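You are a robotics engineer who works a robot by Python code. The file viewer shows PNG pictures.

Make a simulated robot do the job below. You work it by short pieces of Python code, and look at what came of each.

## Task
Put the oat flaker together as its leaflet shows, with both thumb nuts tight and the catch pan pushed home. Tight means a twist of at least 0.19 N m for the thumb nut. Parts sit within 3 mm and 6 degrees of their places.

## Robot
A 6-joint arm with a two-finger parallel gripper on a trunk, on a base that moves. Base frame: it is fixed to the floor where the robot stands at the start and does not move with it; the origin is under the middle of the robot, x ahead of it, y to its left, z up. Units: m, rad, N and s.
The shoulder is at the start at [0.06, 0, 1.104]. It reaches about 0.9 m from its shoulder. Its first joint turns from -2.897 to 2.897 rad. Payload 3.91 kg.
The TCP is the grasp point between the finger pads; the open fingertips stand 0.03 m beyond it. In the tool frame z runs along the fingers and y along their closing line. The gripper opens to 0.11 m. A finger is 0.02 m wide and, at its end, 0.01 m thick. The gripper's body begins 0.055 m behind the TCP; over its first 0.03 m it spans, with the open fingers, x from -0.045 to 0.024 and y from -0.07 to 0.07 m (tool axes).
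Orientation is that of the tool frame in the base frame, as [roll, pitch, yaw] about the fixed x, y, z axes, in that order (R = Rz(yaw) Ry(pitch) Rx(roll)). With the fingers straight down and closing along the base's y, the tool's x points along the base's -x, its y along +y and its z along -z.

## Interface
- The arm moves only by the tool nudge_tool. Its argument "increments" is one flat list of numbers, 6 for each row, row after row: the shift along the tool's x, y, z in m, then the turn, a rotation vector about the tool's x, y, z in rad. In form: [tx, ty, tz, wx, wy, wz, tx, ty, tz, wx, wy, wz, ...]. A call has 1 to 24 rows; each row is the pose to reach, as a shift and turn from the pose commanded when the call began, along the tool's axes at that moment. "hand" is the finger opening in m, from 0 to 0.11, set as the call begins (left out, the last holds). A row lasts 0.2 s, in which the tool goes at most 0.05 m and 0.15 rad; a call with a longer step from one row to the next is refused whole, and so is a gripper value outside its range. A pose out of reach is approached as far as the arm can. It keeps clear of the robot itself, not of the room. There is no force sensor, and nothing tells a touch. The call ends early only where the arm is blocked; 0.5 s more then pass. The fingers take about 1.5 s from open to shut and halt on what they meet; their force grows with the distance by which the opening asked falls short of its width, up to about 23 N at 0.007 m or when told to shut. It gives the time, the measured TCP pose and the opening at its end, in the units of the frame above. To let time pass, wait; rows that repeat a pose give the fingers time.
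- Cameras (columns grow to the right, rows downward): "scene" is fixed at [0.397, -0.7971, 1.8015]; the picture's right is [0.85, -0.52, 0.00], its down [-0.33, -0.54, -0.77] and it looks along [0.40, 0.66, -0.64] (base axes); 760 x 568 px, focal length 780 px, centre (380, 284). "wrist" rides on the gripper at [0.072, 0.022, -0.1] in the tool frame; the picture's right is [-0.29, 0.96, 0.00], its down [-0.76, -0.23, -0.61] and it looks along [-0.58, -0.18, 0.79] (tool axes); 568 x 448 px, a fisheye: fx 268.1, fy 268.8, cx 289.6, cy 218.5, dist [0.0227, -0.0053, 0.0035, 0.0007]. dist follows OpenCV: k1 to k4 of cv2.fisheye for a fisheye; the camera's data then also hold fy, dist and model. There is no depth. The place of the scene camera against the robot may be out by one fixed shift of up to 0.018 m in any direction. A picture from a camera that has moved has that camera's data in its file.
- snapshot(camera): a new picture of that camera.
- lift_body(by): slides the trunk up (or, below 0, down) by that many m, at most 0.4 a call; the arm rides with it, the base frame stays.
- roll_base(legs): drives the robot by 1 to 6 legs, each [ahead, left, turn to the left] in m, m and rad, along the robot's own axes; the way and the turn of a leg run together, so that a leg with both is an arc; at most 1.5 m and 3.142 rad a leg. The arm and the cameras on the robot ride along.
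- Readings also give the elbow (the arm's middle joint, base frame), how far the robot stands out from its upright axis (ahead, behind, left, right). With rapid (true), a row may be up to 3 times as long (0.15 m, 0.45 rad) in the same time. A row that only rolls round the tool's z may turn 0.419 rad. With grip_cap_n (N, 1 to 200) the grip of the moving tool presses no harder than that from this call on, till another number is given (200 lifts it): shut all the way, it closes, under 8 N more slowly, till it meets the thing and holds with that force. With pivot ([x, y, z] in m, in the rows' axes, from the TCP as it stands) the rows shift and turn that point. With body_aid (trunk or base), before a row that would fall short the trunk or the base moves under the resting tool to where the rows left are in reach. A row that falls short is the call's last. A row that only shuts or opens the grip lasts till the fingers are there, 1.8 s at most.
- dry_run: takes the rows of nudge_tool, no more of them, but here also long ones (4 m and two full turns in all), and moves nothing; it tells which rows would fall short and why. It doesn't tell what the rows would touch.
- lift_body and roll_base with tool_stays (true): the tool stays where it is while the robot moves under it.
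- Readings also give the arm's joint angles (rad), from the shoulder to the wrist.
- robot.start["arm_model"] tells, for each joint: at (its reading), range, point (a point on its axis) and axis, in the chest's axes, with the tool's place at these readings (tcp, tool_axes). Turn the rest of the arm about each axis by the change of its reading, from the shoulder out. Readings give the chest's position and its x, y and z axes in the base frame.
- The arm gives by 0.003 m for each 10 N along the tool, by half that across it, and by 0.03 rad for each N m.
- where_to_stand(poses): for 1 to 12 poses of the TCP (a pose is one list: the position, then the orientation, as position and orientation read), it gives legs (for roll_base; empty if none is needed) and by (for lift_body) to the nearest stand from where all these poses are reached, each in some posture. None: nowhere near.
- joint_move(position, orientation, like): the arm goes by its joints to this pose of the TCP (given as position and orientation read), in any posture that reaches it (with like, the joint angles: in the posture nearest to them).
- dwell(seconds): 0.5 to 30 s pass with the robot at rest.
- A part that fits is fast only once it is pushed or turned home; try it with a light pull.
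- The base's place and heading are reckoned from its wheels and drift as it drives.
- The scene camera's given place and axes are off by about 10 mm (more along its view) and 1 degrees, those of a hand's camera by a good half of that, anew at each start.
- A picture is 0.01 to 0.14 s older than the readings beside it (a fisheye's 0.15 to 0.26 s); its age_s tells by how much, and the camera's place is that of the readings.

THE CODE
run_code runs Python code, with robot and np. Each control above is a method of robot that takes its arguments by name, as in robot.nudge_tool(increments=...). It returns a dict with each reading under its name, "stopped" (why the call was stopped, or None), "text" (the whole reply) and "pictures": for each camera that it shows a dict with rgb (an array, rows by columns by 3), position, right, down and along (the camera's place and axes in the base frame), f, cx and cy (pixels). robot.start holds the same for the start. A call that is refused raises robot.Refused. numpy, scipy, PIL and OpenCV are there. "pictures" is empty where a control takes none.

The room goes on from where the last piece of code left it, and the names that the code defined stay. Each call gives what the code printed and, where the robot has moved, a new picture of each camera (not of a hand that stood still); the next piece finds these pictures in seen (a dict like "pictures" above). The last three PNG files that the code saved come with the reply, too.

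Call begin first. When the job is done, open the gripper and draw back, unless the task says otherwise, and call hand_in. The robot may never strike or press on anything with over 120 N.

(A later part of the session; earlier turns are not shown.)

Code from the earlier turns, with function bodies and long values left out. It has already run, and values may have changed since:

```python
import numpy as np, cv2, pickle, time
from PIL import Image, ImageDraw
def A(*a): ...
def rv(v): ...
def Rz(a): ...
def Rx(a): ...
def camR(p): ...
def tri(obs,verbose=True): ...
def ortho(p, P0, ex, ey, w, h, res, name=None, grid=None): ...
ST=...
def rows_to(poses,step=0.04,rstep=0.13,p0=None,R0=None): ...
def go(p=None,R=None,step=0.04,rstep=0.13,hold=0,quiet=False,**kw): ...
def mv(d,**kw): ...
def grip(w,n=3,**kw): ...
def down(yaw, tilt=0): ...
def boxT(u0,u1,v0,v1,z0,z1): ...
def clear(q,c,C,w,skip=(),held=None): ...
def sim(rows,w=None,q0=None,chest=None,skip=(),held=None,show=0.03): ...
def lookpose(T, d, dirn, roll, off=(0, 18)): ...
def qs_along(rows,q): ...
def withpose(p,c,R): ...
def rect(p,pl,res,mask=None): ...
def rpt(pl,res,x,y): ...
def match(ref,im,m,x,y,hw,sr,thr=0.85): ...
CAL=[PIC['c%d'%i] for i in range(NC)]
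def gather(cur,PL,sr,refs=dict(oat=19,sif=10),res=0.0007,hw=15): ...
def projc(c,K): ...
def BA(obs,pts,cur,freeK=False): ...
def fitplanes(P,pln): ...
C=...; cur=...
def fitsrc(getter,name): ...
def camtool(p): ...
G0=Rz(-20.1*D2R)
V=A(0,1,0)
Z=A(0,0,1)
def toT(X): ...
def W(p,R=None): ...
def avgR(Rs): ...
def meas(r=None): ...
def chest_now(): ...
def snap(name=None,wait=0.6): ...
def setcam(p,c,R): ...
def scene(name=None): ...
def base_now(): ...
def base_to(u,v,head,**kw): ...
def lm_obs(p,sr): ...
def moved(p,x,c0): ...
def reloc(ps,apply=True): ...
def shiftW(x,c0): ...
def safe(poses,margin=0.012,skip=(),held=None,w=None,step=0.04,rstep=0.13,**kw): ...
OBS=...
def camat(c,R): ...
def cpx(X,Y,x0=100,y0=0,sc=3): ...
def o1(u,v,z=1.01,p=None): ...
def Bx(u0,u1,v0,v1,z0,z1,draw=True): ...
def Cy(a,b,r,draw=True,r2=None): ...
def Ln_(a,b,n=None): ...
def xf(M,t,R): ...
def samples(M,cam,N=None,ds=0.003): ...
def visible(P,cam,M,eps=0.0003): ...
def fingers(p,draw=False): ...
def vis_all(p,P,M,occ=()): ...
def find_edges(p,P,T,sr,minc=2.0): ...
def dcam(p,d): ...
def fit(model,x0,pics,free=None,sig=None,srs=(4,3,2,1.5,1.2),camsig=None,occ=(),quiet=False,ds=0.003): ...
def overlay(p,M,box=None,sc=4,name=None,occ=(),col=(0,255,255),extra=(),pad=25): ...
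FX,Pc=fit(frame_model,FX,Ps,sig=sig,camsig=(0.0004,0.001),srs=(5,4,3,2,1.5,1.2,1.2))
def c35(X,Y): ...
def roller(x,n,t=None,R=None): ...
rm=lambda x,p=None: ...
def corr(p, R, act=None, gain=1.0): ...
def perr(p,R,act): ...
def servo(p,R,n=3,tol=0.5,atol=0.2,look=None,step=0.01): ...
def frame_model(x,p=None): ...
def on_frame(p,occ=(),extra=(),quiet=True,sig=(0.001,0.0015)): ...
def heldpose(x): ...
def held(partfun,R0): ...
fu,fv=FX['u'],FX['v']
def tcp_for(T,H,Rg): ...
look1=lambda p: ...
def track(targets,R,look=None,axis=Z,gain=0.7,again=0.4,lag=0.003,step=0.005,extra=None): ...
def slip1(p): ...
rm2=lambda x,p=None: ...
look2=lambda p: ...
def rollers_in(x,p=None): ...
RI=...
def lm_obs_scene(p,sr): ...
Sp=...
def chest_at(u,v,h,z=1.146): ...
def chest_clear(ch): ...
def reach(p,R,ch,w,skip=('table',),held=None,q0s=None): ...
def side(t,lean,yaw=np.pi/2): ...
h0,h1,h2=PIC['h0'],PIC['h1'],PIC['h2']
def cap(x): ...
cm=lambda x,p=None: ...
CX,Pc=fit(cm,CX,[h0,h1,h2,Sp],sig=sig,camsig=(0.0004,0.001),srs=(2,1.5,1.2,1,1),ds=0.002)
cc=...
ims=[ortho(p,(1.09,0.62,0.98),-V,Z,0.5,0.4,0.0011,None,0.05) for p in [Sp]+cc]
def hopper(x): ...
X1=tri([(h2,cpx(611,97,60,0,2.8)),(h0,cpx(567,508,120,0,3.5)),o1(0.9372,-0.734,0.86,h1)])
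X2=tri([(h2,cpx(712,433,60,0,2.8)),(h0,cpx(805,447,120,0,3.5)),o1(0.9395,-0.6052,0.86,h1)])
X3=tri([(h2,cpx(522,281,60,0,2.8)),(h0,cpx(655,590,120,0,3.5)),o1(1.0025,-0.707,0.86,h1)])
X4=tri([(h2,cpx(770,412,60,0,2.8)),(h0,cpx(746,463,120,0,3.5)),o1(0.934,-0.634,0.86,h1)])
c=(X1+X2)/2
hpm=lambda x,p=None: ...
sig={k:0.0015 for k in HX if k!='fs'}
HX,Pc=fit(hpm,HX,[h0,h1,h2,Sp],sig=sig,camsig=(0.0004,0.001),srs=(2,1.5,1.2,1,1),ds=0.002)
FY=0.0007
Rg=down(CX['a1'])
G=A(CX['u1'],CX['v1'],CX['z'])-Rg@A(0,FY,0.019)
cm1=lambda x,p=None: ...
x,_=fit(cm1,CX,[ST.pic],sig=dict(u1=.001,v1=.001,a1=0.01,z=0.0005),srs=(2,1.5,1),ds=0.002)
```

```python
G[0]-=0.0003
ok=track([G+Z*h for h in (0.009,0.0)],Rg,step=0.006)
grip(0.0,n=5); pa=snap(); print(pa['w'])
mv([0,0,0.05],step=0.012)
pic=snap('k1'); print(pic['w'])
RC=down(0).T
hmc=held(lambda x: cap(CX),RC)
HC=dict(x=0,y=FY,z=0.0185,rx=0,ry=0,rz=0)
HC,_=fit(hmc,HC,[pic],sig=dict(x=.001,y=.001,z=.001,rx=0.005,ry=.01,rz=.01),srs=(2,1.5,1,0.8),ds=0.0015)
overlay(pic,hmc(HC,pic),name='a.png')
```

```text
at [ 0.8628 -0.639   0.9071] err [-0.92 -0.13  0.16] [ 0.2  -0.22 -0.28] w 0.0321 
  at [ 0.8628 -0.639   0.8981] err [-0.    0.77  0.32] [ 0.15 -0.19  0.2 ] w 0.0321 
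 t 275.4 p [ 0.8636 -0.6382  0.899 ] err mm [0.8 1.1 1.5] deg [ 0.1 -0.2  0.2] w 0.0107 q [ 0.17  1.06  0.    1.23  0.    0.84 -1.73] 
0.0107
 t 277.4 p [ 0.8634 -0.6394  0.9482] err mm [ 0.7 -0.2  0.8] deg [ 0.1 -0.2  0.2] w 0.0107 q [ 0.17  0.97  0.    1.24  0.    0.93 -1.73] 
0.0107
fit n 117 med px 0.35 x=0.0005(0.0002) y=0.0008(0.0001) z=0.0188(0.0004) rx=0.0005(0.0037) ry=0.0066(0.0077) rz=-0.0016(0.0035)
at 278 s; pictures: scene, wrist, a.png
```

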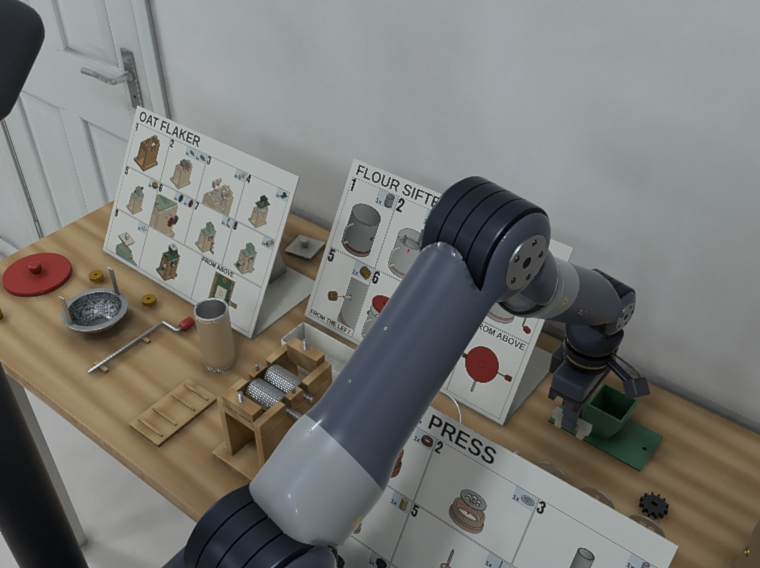

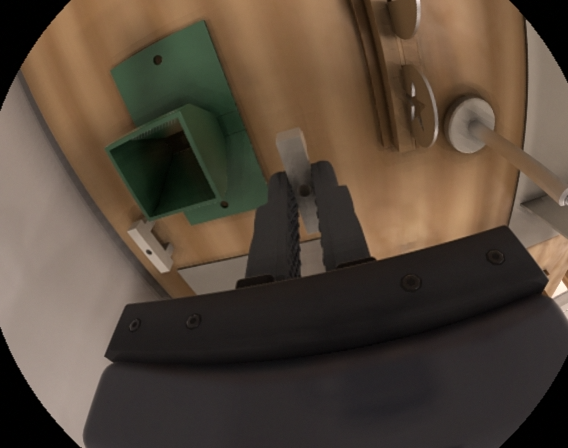

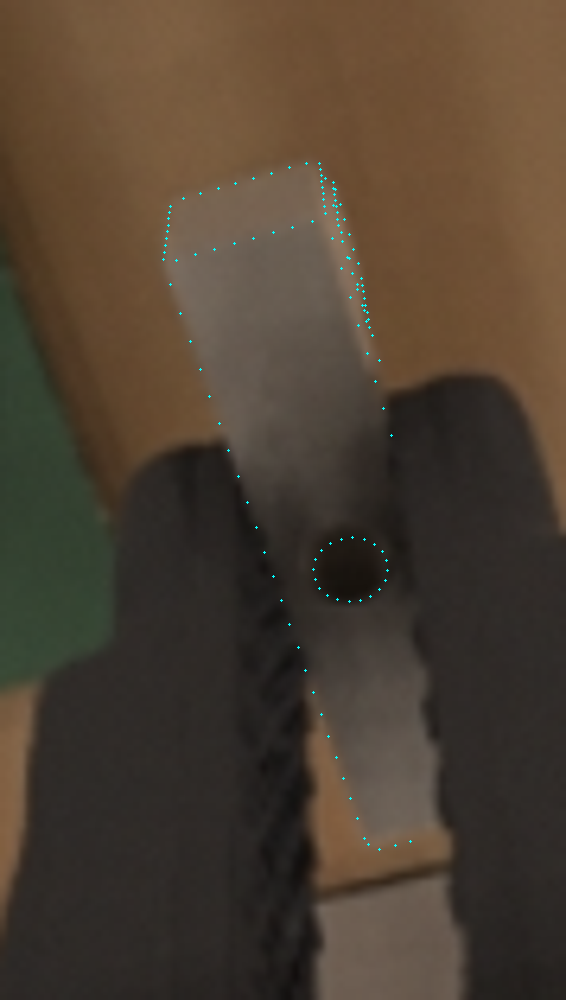

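```python
hs=[(x,0,0.034,0.016) for x in (-0.02,0,0.02)]
Rg=down(0)
TL=A(fu,fv+0.036,0.9848+0.0138)
safe([(A(0.85,-0.65,1.12),ST.R),(A(0.78,-0.62,1.2),down(1.0)),(A(0.68,-0.35,1.21),Rg),(A(fu,-0.25,1.18),Rg),(A(fu,-0.249,1.075),Rg)],held=hs,step=0.035)
occR=rollers_in(RI)
lookc=lambda p: on_frame(p,occ=hmc(HC,p)+occR,sig=(0.0015,0.0015))
p0=snap(); p=lookc(lookc(p0)); print('shift',(p['tcp']-p0['tcp'])*1000); ST.pic=p
x,_=fit(hmc,HC,[p],sig=dict(x=.001,y=.001,z=.0005,ry=.005,rz=.01),srs=(2,1.5,1,0.8),ds=0.0015)
overlay(p,frame_model(FX),name='a.png',extra=hmc(HC,p),occ=hmc(HC,p)+occR)
```

```text
ik err 0.0000 max dq 0.19 q [-0.83  0.47  0.    1.66 -0.    1.01  0.83] {}
 t 284.9 p [ 0.6099 -0.2486  1.0755] err mm [-1.4  0.4  0.5] deg [ 0.2 -0.2 -0.1] w 0.0107 q [-0.83  0.47  0.    1.66 -0.    1.01  0.83] 
shift [-0.4935  1.205   0.5421]
fit n 115 med px 0.37 x=0.0008(0.0002) y=0.0008(0.0001) z=0.0190(0.0003) ry=0.0043(0.0045) rz=0.0009(0.0034)
at 285 s; pictures: scene, wrist, a.png
```

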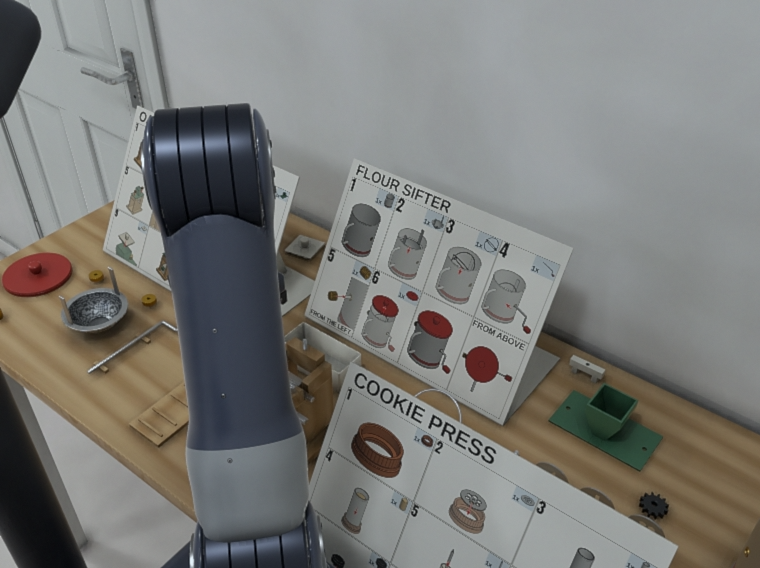

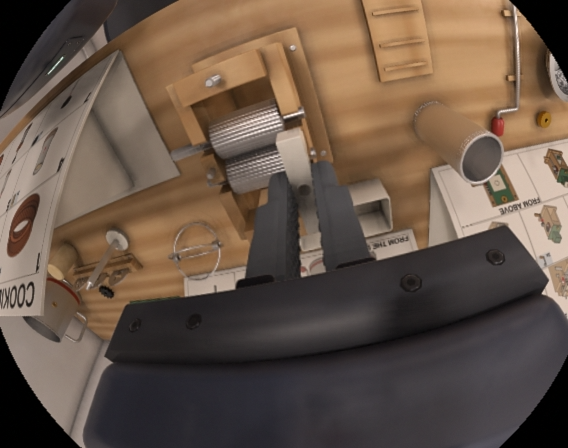

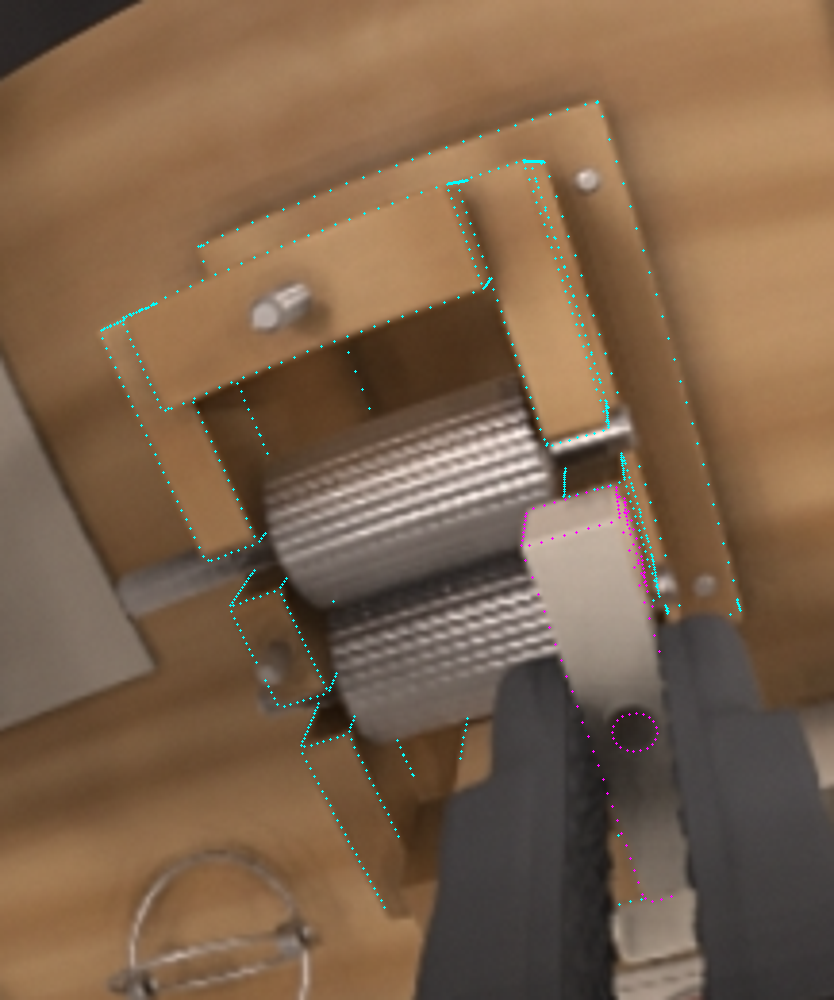

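```python
HC.update(x=0.0006,y=0.0008,z=0.0189,rx=0,ry=0,rz=0)
lookc=lambda p: on_frame(p,occ=hmc(HC,p)+occR)
def slipc(p):
    x,_=fit(hmc,HC,[p],sig=dict(x=.001,z=.001,ry=.02),srs=(1.5,1),quiet=True,ds=0.002); return 'held x %.1f z %.1f ry %.3f'%(x['x']*1e3,x['z']*1e3,x['ry'])
ok=track([tcp_for(TL+Z*h,HC,Rg) for h in (0.04,0.03,0.023,0.019,0.016)],Rg,lookc,extra=slipc)
if ok: ok=track([tcp_for(TL+Z*h,HC,Rg) for h in (0.0135,0.011,0.0085,0.006,0.003,0.001)],Rg,lookc,lag=0.002,extra=slipc)
p=ST.pic; overlay(p,frame_model(FX),name='a.png',extra=hmc(HC,p),occ=hmc(HC,p)+occR)
```

```text
at [ 0.6119 -0.2493  1.0575] err [ 0.71  0.23 -0.31] [-0.06 -0.24 -0.08] w 0.0107 held x 0.6 z 19.3 ry -0.010
  at [ 0.6119 -0.2493  1.0475] err [ 0.15 -0.52  0.55] [-0.04 -0.19 -0.13] w 0.0107 held x 0.7 z 19.2 ry -0.008
  at [ 0.6119 -0.2493  1.0405] err [-0.58 -1.08 -0.15] [-0.01 -0.2  -0.15] w 0.0107 held x 0.8 z 19.1 ry 0.001
  at [ 0.6119 -0.2493  1.0365] err [ 0.15 -0.23  0.02] [0.26 0.12 0.46] w 0.0107 held x 0.7 z 19.1 ry -0.006
  at [ 0.6119 -0.2493  1.0335] err [ 0.5  -0.23  0.71] [ 0.18  0.14 -0.11] w 0.0107 held x 0.8 z 19.1 ry -0.001
  at [ 0.6119 -0.2493  1.031 ] err [ 0.01  0.14 -0.78] [ 0.2   0.14 -0.1 ] w 0.0107 held x 0.6 z 19.4 ry -0.007
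  at [ 0.6119 -0.2493  1.0285] err [-0.25  0.8  -1.63] [-0.29 -0.13 -0.1 ] w 0.0107 held x 0.7 z 19.1 ry -0.009
  at [ 0.6119 -0.2493  1.026 ] err [ 0.1   0.49 -1.59] [-0.34 -0.13 -0.09] w 0.0107 held x 0.6 z 19.3 ry -0.004
  at [ 0.6119 -0.2493  1.0235] err [-0.03 -0.1  -0.9 ] [0.13 0.17 0.4 ] w 0.0107 held x 0.6 z 19.4 ry -0.009
  at [ 0.6119 -0.2493  1.0205] err [ 0.27 -0.3  -0.7 ] [0.17 0.18 0.41] w 0.0107 held x 0.6 z 19.3 ry -0.007
  at [ 0.6119 -0.2493  1.0185] err [ 0.19 -0.13  0.05] [-0.22 -0.12 -0.11] w 0.0107 held x 0.6 z 19.4 ry -0.009
at 299 s; pictures: scene, wrist, a.png
```

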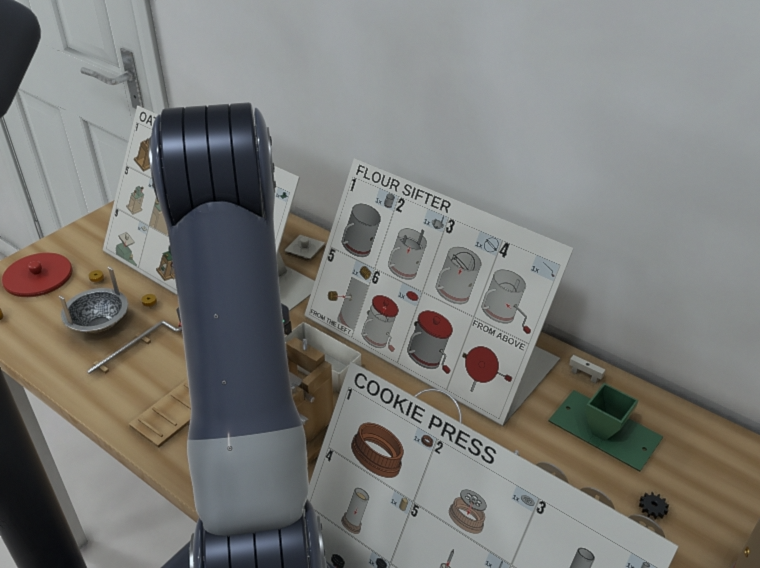

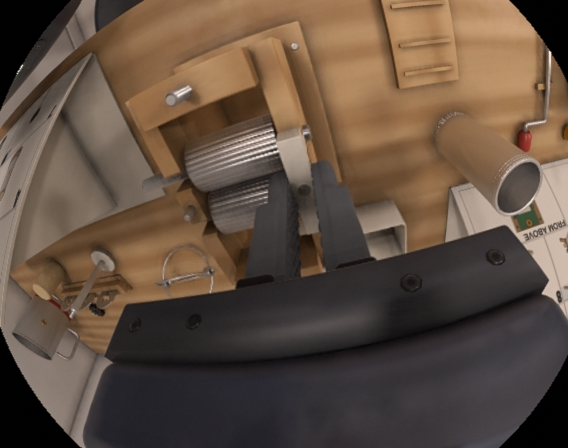

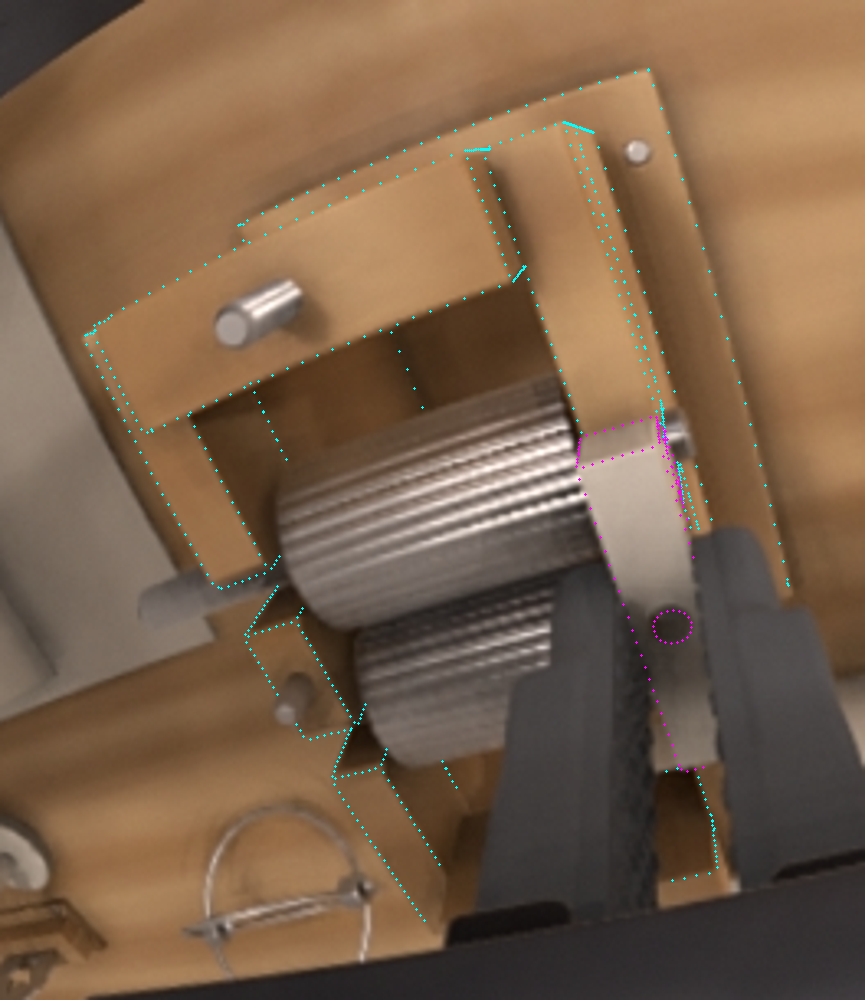

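```python
ok=track([tcp_for(TL+Z*h,HC,Rg) for h in (-0.0005,-0.002,-0.0035)],Rg,lookc,lag=0.003,extra=slipc,gain=0.3)
grip(0.028,n=4)
mv([0,0,0.02],step=0.007); mv([0,-0.03,0.035],step=0.02)
def cap_at(x,p=None): return xf(cap(CX),A(x['u'],x['v'],x['z']),rv([x['rx'],x['ry'],x['rz']]))
KL=dict(u=TL[0],v=TL[1],z=TL[2],rx=0,ry=0,rz=0)
p=on_frame(snap('kL'),occ=cap_at(KL)+occR)
KL,_=fit(cap_at,KL,[p],sig=dict(u=.0005,v=.0005,z=.002,rx=.01,ry=.01,rz=.01),occ=frame_model(FX)+occR,srs=(2,1.5,1),ds=0.0015)
overlay(p,frame_model(FX),name='a.png',extra=cap_at(KL),occ=cap_at(KL)+occR)
```

```text
at [ 0.6119 -0.2493  1.017 ] err [ 0.22 -0.05  1.74] [-0.19 -0.14 -0.11] w 0.0107 held x 0.6 z 19.3 ry -0.008
  at [ 0.6119 -0.2493  1.0155] err [0.24 0.06 3.47] [-0.01 -0.1  -0.14] w 0.0107 held x 0.6 z 19.3 ry -0.009
  LAG
 t 302.3 p [ 0.6121 -0.2493  1.0147] err mm [0.4 0.1 0.7] deg [-0.1 -0.4  0. ] w 0.028 q [-0.82  0.59  0.    1.71  0.    0.84  0.82] 
 t 303.3 p [ 0.6105 -0.2507  1.0344] err mm [-1.3 -1.2  0.4] deg [-0.1 -0.4  0. ] w 0.028 q [-0.82  0.55  0.    1.7   0.    0.9   0.82] 
 t 304.4 p [ 0.6116 -0.2796  1.0693] err mm [-0.2 -0.1  0.2] deg [ 0.  -0.4 -0. ] w 0.028 q [-0.77  0.43  0.    1.74  0.    0.97  0.77] 
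fit n 139 med px 0.27 u=0.6119(0.0003) v=-0.2488(0.0001) z=0.9983(0.0008) rx=0.0437(0.0051) ry=-0.0039(0.0090) rz=0.0024(0.0033)
at 305 s; pictures: scene, wrist, a.png
```

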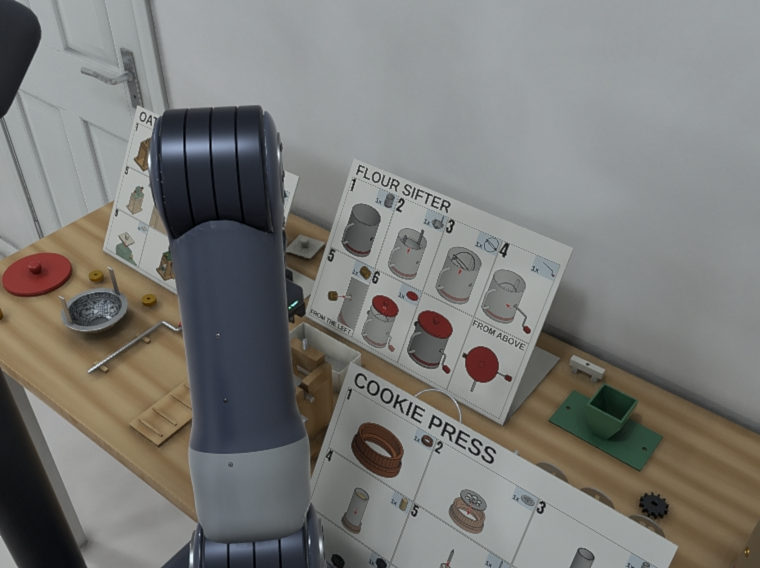

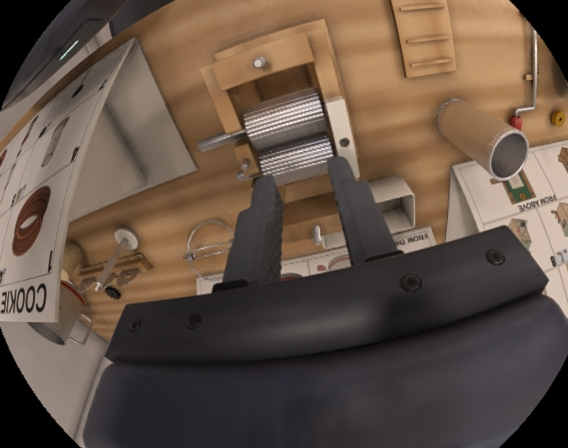

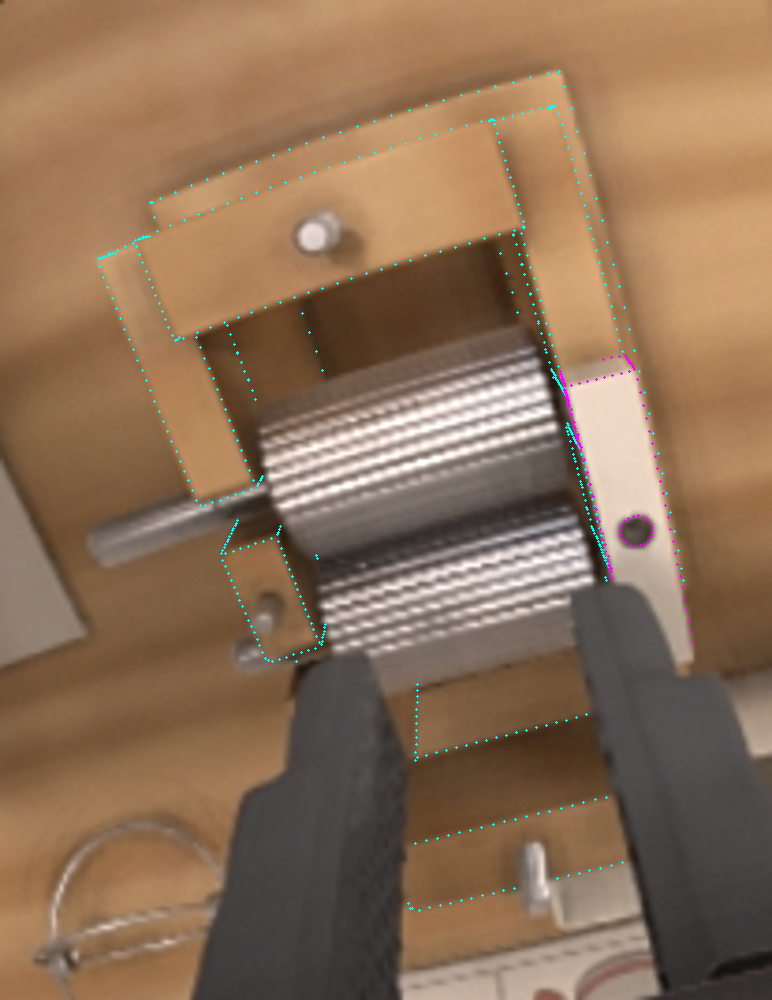

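```python
OBS['hopper']=boxT(0.911,0.969,-0.699,-0.640,0.85,0.915); OBS['frame']=boxT(fu-.075,fu+.075,fv-.042,fv+.042,0.85,0.999)
Cc=A(CX['u2'],CX['v2'],CX['z']-0.007)
for t,lean in [(0.2,0.2),(0.25,0.2),(0.3,0.2),(0.25,0.24),(0.25,0.17)]:
    R=Rz(CX['a2']-np.pi/2)@Rx(lean)@down(0,t); P=Cc-R@A(0,FY,0.024); r=reach(P,R,chest_now(),0.07)
    tips=[P+R@A(x,y,0.03) for x in(-.01,.01) for y in (-.045,.045)]
    print(t,lean,r and ({k:(round(v[0]*1000),v[1]) for k,v in r[3].items() if v[0]<0.05},np.round(r[0],2)),min(p[2] for p in tips))
Rk=Rz(CX['a2']-np.pi/2)@Rx(0.2)@down(0,0.25); Pk=Cc-Rk@A(0,FY,0.024)
pre=Pk-Rk[:,2]*0.05
wp=[(A(fu,-0.28,1.19),Rg),(A(0.7,-0.36,1.21),Rg),(A(0.82,-0.66,1.2),down(0,0.15)),(A(0.95,-0.65,1.05),Rk),(pre+A(-0.005,-0.01,0.04),Rk),(pre,Rk)]
safe(wp,hand=0.072)
p=snap('k2a'); ST.pic=p
cm2=lambda x,p=None: xf(cap(x),A(x['u2'],x['v2'],x['z']),Rz(x['a2']))
x,_=fit(cm2,CX,[p],sig=dict(u2=.0015,v2=.0015,a2=0.01,z=0.0007),srs=(3,2,1.5,1),ds=0.002)
overlay(p,cm2(x),name='a.png',pad=60)
```

```text
0.2 0.2 ({'wall': (32, 'hand'), 'sif': (22, 'cam'), 'cook': (44, 'upper'), 'sifbase': (18, 'finger'), 'hopper': (27, 'hand')}, array([ 0.14,  1.39,  0.  ,  0.55,  0.26,  1.04, -0.25])) 0.8553417536259259
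0.25 0.2 ({'wall': (36, 'hand'), 'sif': (21, 'cam'), 'sifbase': (18, 'finger'), 'hopper': (23, 'hand')}, array([ 0.14,  1.35,  0.  ,  0.64,  0.29,  0.95, -0.28])) 0.8549297127143254
0.3 0.2 ({'wall': (41, 'hand'), 'sif': (18, 'hand'), 'sifbase': (17, 'finger'), 'hopper': (19, 'hand')}, array([ 0.14,  1.33,  0.  ,  0.71,  0.32,  0.86, -0.31])) 0.8545379733617176
0.25 0.24 ({'wall': (36, 'hand'), 'sif': (24, 'hand'), 'sifbase': (19, 'finger'), 'hopper': (21, 'hand')}, array([ 0.15,  1.36,  0.  ,  0.63,  0.33,  0.97, -0.31])) 0.8532182295244851
0.25 0.17 ({'wall': (36, 'hand'), 'sif': (18, 'cam'), 'sifbase': (16, 'finger'), 'hopper': (25, 'hand')}, array([ 0.13,  1.35,  0.  ,  0.65,  0.25,  0.94, -0.26])) 0.856231535709462
ik err 0.0000 max dq 0.10 q [ 0.16  1.24  0.    0.73  0.29  0.98 -0.29] {'sif': (8, 'hand', 26)}
Traceback (most recent call last):
  File "code60", line 11, in <module>
    safe(wp,hand=0.072)
    ~~~~^^^^^^^^^^^^^^^
Exception: unsafe path
at 305 s; pictures: none, as the robot has not moved
```

```python
Rk=Rz(CX['a2']-np.pi/2)@Rx(0.22)@down(0,0.23); Pk=Cc-Rk@A(0,FY,0.024)
pre=Pk-Rk[:,2]*0.022; pre2=pre+A(0,-0.022,0.025)
sim(rows_to([(pre,Rk),(Pk,Rk)],0.005,p0=pre2,R0=Rk),w=0.072,q0=[0.16,1.24,0,0.73,0.29,0.98,-0.29],skip=('table',))
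wp=[(A(fu,-0.28,1.19),Rg),(A(0.7,-0.36,1.21),Rg),(A(0.82,-0.66,1.2),down(0,0.15)),(A(0.95,-0.67,1.05),Rk),(pre2+A(-0.005,-0.025,0.04),Rk),(pre2,Rk)]
safe(wp,hand=0.072)
p=snap('k2a'); ST.pic=p
cm2=lambda x,p=None: xf(cap(x),A(x['u2'],x['v2'],x['z']),Rz(x['a2']))
x,_=fit(cm2,CX,[p],sig=dict(u2=.0015,v2=.0015,a2=0.01,z=0.0007),srs=(3,2,1.5,1),ds=0.002)
overlay(p,cm2(x),name='a.png',pad=60)
```

```text
ik err 0.0000 max dq 0.01 q [ 0.14  1.37  0.    0.6   0.3   0.99 -0.28] {'sif': (15, 'hand', 6), 'sifbase': (19, 'finger', 11), 'hopper': (24, 'hand', 11)}
ik err 0.0000 max dq 0.12 q [ 0.19  1.29  0.    0.62  0.3   1.06 -0.31] {'sif': (29, 'hand', 26)}
 t 312.0 p [ 1.0177 -0.6248  0.9412] err mm [1.6 0.3 0.5] deg [ 0.  -0.1 -0.1] w 0.0722 q [ 0.18  1.28  0.    0.63  0.3   1.06 -0.3 ] 
fit n 169 med px 0.21 u2=1.0272(0.0002) v2=-0.5921(0.0001) a2=1.5919(0.0034) z=0.8789(0.0003)
at 313 s; pictures: scene, wrist, a.png
```

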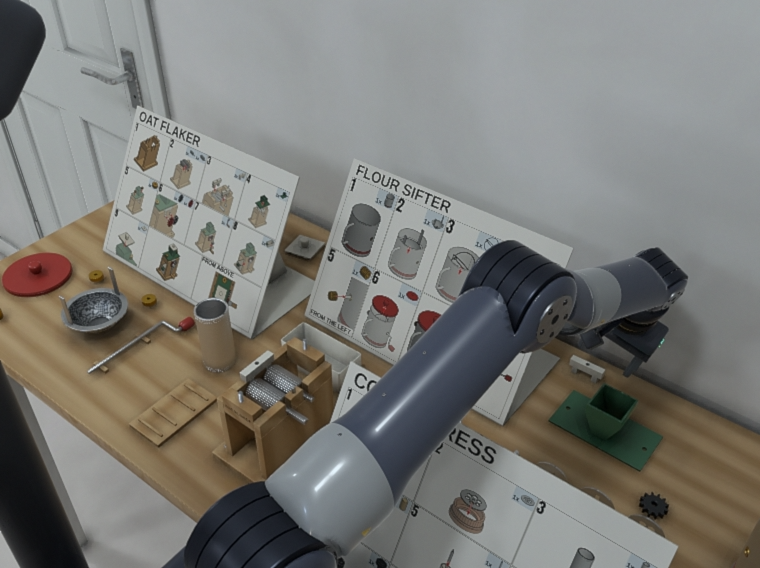

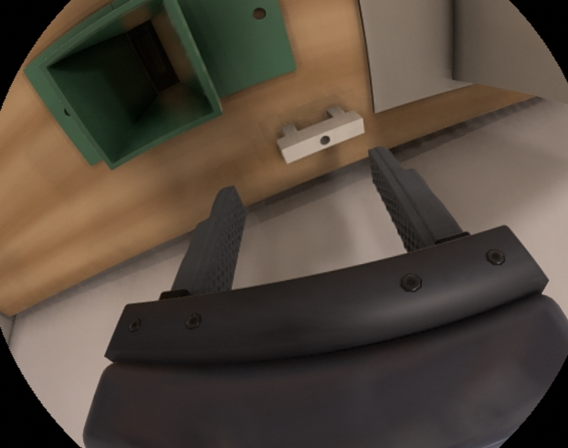

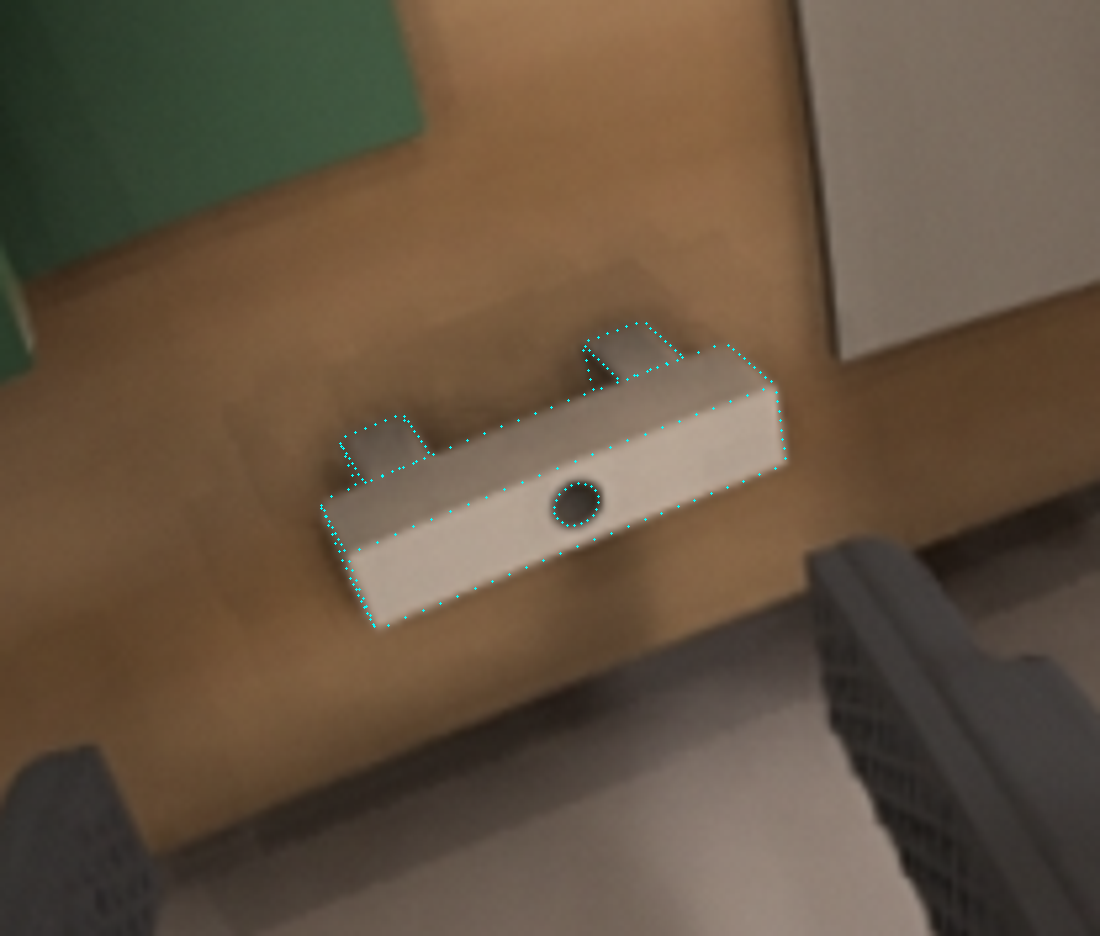

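```python
Pk=Pk+A(0.0005,0.0002,0); pre=Pk-Rk[:,2]*0.022
go(*corr(pre,Rk),step=0.01); ST.pic=snap()
ok=track([Pk-Rk[:,2]*h for h in (0.014,0.006,0.0)],Rk,axis=Rk[:,2],step=0.006)
overlay(ST.pic,cm2(x),name='b.png',pad=60)
grip(0.0,n=5); pa=snap('k2b'); print(pa['w'])
go(ST.p+A(0,-0.003,0.012),step=0.006)
pb=snap('k2c'); print(pb['w'])
Rcap=Rz(CX['a2']); RC2=Rk.T@Rcap; t=Rk.T@(A(1.027,-0.5922,0.879)-Pk)
hmc2=held(lambda x: cap(CX),RC2); HC2=dict(x=t[0],y=t[1],z=t[2],rx=0,ry=0,rz=0)
HC2,_=fit(hmc2,HC2,[pb],sig=dict(x=.002,y=.002,z=.002,rx=0.08,ry=.05,rz=.05),srs=(5,3,2,1.5,1,0.8),ds=0.0015)
overlay(pb,hmc2(HC2,pb),name='a.png',pad=50)
```

```text
t 313.8 p [ 1.0156 -0.6031  0.9164] err mm [0.6 0.1 1.5] deg [ 0.3 -0.2 -0.2] w 0.0722 q [ 0.15  1.31  0.    0.66  0.3   1.   -0.29] 
  at [ 1.0184 -0.6011  0.9081] err [-0.32  0.16 -0.34] [ 0.17 -0.14 -0.07] w 0.0722 
  at [ 1.0202 -0.5994  0.9005] err [ 0.04 -0.18 -0.57] [-0.12  0.24  0.25] w 0.0722 
  at [ 1.0215 -0.5981  0.8948] err [-0.25  0.48 -0.22] [-0.11  0.24  0.25] w 0.0722 
 t 319.9 p [ 1.0219 -0.5976  0.895 ] err mm [0.9 0.  1.5] deg [-0.1 -0.2  0.2] w 0.0589 q [ 0.14  1.36  0.    0.61  0.3   0.99 -0.28] 
0.0589
 t 321.5 p [ 1.022  -0.6004  0.9064] err mm [1.1 0.3 0.9] deg [-0.1 -0.3  0.2] w 0.0589 q [ 0.14  1.34  0.    0.62  0.29  1.   -0.28] 
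0.0589
fit n 183 med px 0.31 x=-0.0021(0.0002) y=0.0019(0.0001) z=0.0178(0.0003) rx=0.0048(0.0087) ry=-0.0031(0.0071) rz=0.0080(0.0059)
at 322 s; pictures: scene, wrist, b.png, a.png
```

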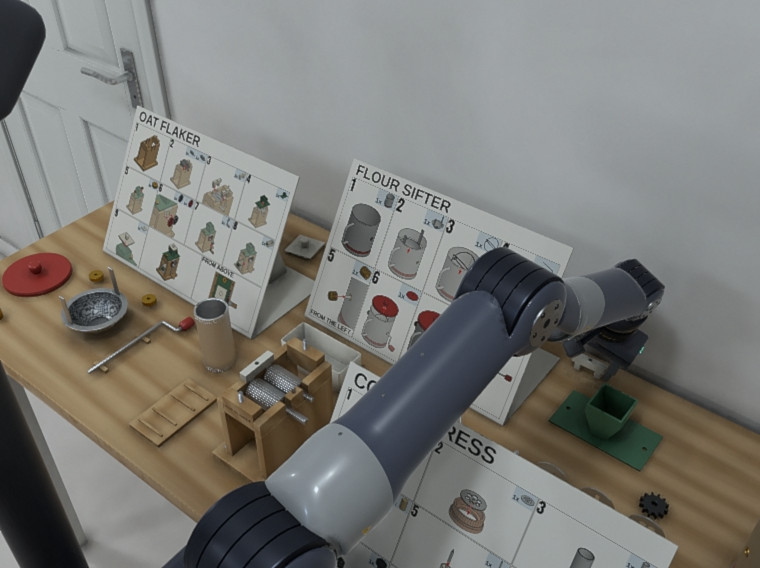

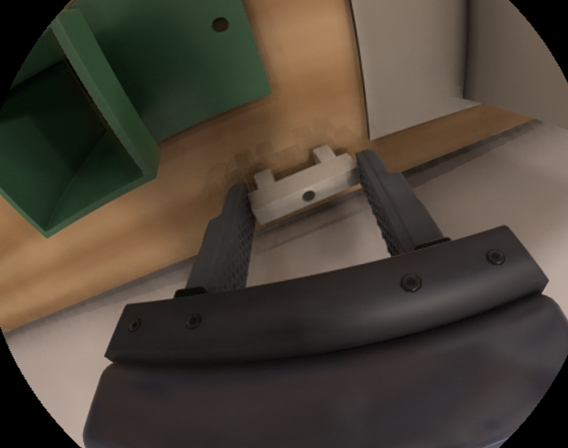

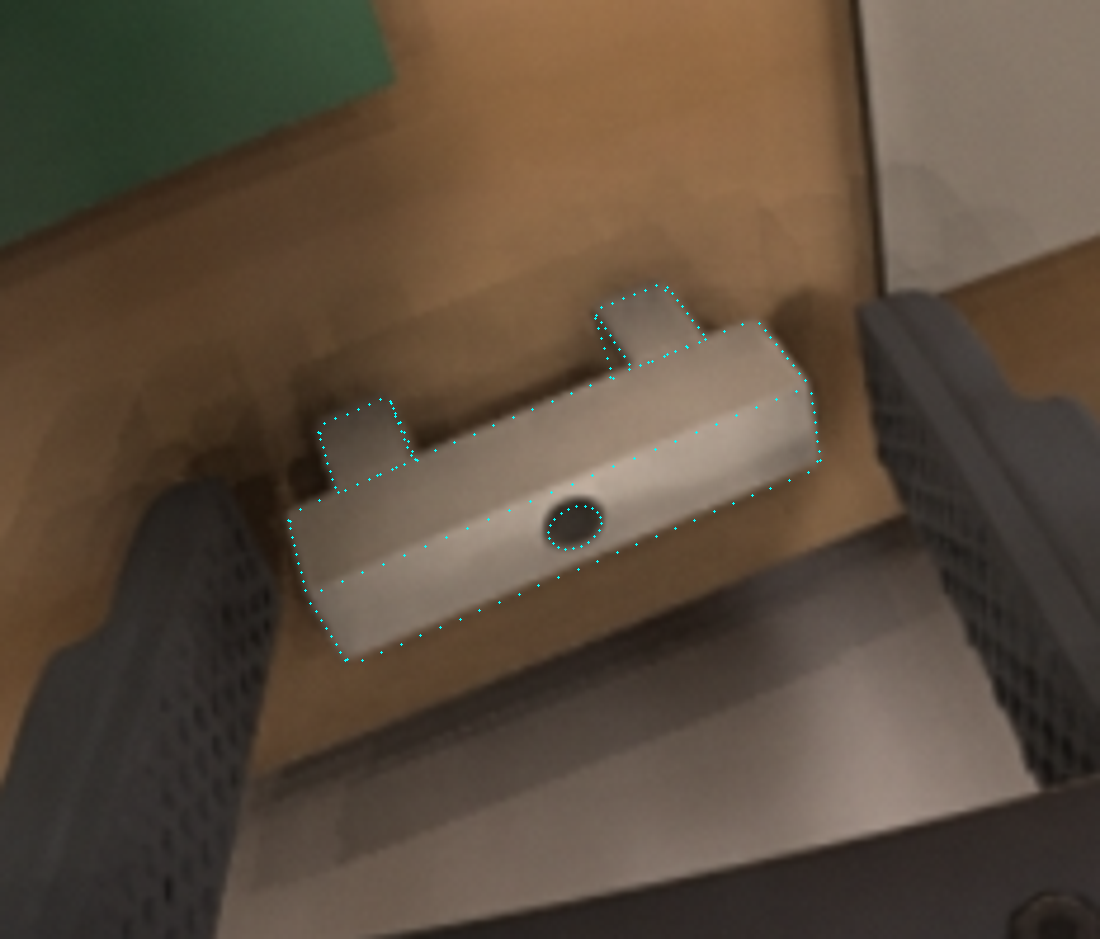

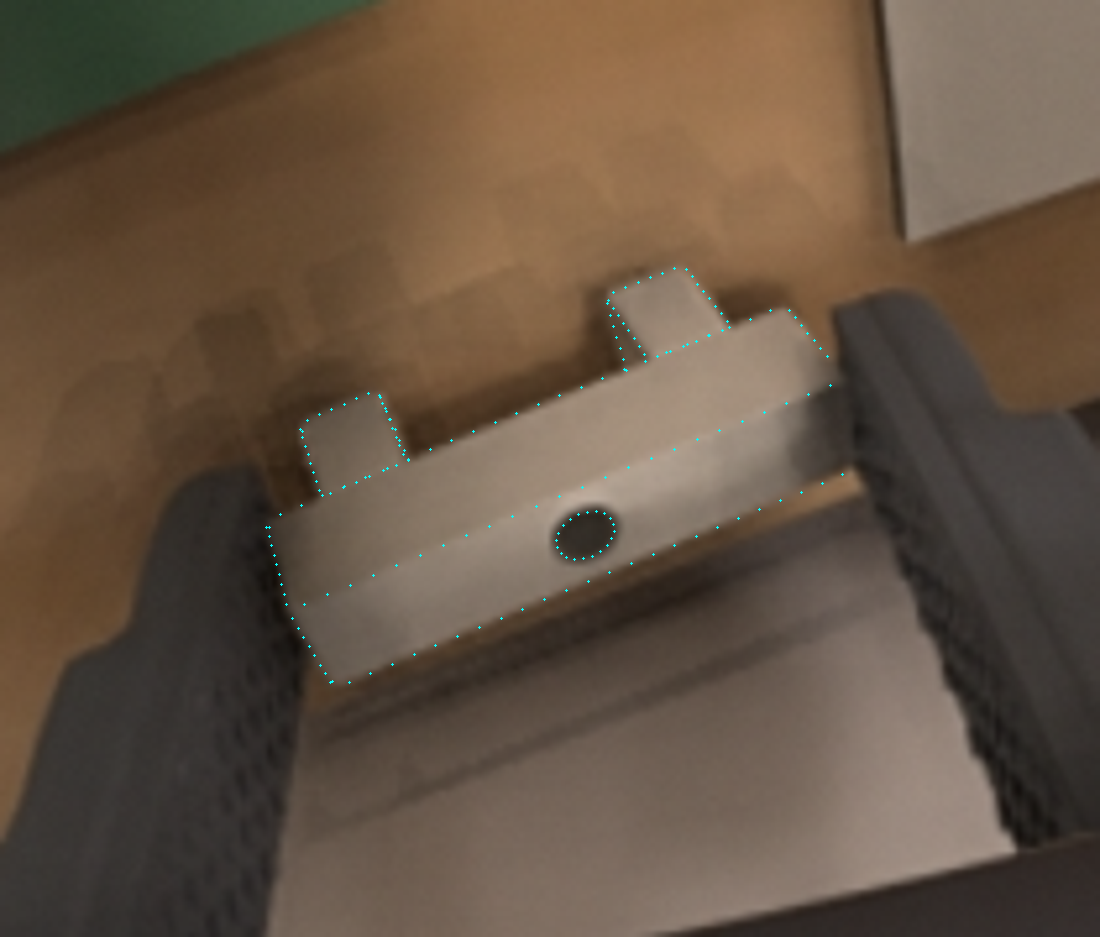

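```python
hs=[(0,y,0.03,0.016) for y in (-0.02,0,0.02)]
def tool_for(Pobj,Robj,H,R0):
    t,R=heldpose(H); Rt=Robj@(R@R0).T; return np.array(Pobj)-Rt@t,Rt
for c in [(0.865,-0.64),(0.87,-0.68),(0.925,-0.81),(0.93,-0.82)]:
    P,R=tool_for(A(*c,0.879),Rz(np.pi/2),HC2,RC2); r=reach(P,R,chest_now(),0.075)
    r2=reach(A(*c,0.898),down(np.pi/2),chest_now(),0.03)
    print(c,[r and {k:(round(v[0]*1000),v[1]) for k,v in r[3].items() if v[0]<0.05} for r in (r,r2)])
```

```text
(0.865, -0.64) [{'sif': (44, 'finger'), 'plunger': (-12, 'cam'), 'rack': (18, 'hand'), 'sifbase': (50, 'finger'), 'hopper': (34, 'finger')}, {'plunger': (45, 'hand'), 'rack': (21, 'finger'), 'hopper': (7, 'finger')}]
(0.87, -0.68) [{'plunger': (8, 'cam'), 'rack': (22, 'hand'), 'hopper': (30, 'finger')}, {'rack': (26, 'finger'), 'hopper': (2, 'finger')}]
(0.925, -0.81) [{'rack': (37, 'cam'), 'mug': (-4, 'hand')}, {'mug': (-3, 'cam')}]
(0.93, -0.82) [{'rack': (38, 'cam'), 'mug': (-14, 'hand')}, {'mug': (-13, 'cam')}]
at 322 s; pictures: none, as the robot has not moved
```

```python
OBS['scrank']=boxT(0.51,0.72,0.02,0.09,0.85,0.872); OBS['tray']=boxT(0.485,0.61,-0.143,-0.075,0.85,0.86)
for c,a in [((0.52,-0.025),0),((0.53,-0.03),0),((0.53,-0.025),np.pi/2)]:
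    P,R=tool_for(A(*c,0.879),Rz(a),HC2,RC2); r=reach(P,R,chest_now(),0.075)
    r2=reach(A(*c,0.898),down(a),chest_now(),0.03)
    print(c,[r and ({k:(round(v[0]*1000),v[1]) for k,v in r[3].items() if v[0]<0.05},np.round(r[0],2)) for r in (r,r2)])
Pp,Rp=tool_for(A(0.53,-0.03,0.879),Rz(0),HC2,RC2)
wp=[(pre2,Rk),(pre2+A(-0.005,-0.025,0.04),Rk),(A(0.95,-0.67,1.05),Rk),(A(0.82,-0.66,1.2),Rk),(A(0.68,-0.36,1.21),Rz(-0.7)@Rk),(A(0.55,-0.08,1.12),Rp),(Pp+Z*0.03,Rp)]
sim(rows_to(wp),held=hs)
```

```text
(0.52, -0.025) [None, ({'scrank': (17, 'finger'), 'tray': (25, 'finger')}, array([-1.23,  1.11,  0.  ,  1.13, -0.  ,  0.9 ,  1.23]))]
(0.53, -0.03) [None, ({'scrank': (22, 'finger'), 'tray': (21, 'finger')}, array([-1.21,  1.11,  0.  ,  1.14, -0.  ,  0.89,  1.21]))]
(0.53, -0.025) [({'scrank': (2, 'finger'), 'tray': (0, 'finger')}, array([-1.28,  1.03,  0.  ,  1.39, -0.35,  0.47,  1.59])), ({'barrel': (40, 'hand'), 'scrank': (33, 'finger'), 'tray': (40, 'finger')}, array([-1.22,  1.12,  0.  ,  1.12, -0.  ,  0.91, -0.35]))]
ik err 0.0117 max dq 0.23 q [-1.32  1.15  0.    0.97 -0.29  1.2   3.  ] {'sif': (22, 'hand', 0), 'table': (24, 'held', 0)}
at 322 s; pictures: none, as the robot has not moved
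```

```python
Pp,Rp=tool_for(A(0.52,-0.03,0.879),Rz(np.pi),HC2,RC2)
wp=[(pre2,Rk),(pre2+A(-0.005,-0.025,0.04),Rk),(A(0.95,-0.67,1.05),Rk),(A(0.82,-0.66,1.2),Rk),(A(0.68,-0.36,1.21),Rz(0.5)@Rk),(A(0.53,-0.08,1.14),Rp),(Pp+Z*0.035,Rp)]
safe(wp,held=hs,step=0.03)
sim(rows_to([(Pp,Rp)]),skip=('table',),w=0.075)
pb=snap('k2d'); ST.pic=pb
HC2,_=fit(hmc2,HC2,[pb],sig=dict(x=.002,y=.002,z=.001,rx=0.05,ry=.05,rz=.03),srs=(3,2,1.5,1,0.8),ds=0.0015)
overlay(pb,hmc2(HC2,pb),name='a.png',pad=50)
```

```text
ik err 0.0000 max dq 0.09 q [-1.11  1.    0.    1.29  0.43  0.79 -0.74] {'sif': (22, 'hand', 0), 'table': (24, 'held', 0)}
 t 332.7 p [ 0.5247 -0.0347  0.9289] err mm [-1.   1.4 -1.1] deg [ 0.1 -0.1 -0. ] w 0.0589 q [-1.1   1.    0.    1.29  0.43  0.79 -0.75] 
ik err 0.0000 max dq 0.00 q [-1.1   1.07  0.    1.28  0.46  0.74 -0.79] {'barrel': (23, 'hand', 0)}
fit n 185 med px 0.33 x=-0.0025(0.0002) y=0.0019(0.0001) z=0.0182(0.0003) rx=0.0085(0.0072) ry=0.0028(0.0074) rz=0.0100(0.0053)
at 333 s; pictures: scene, wrist, a.png
```

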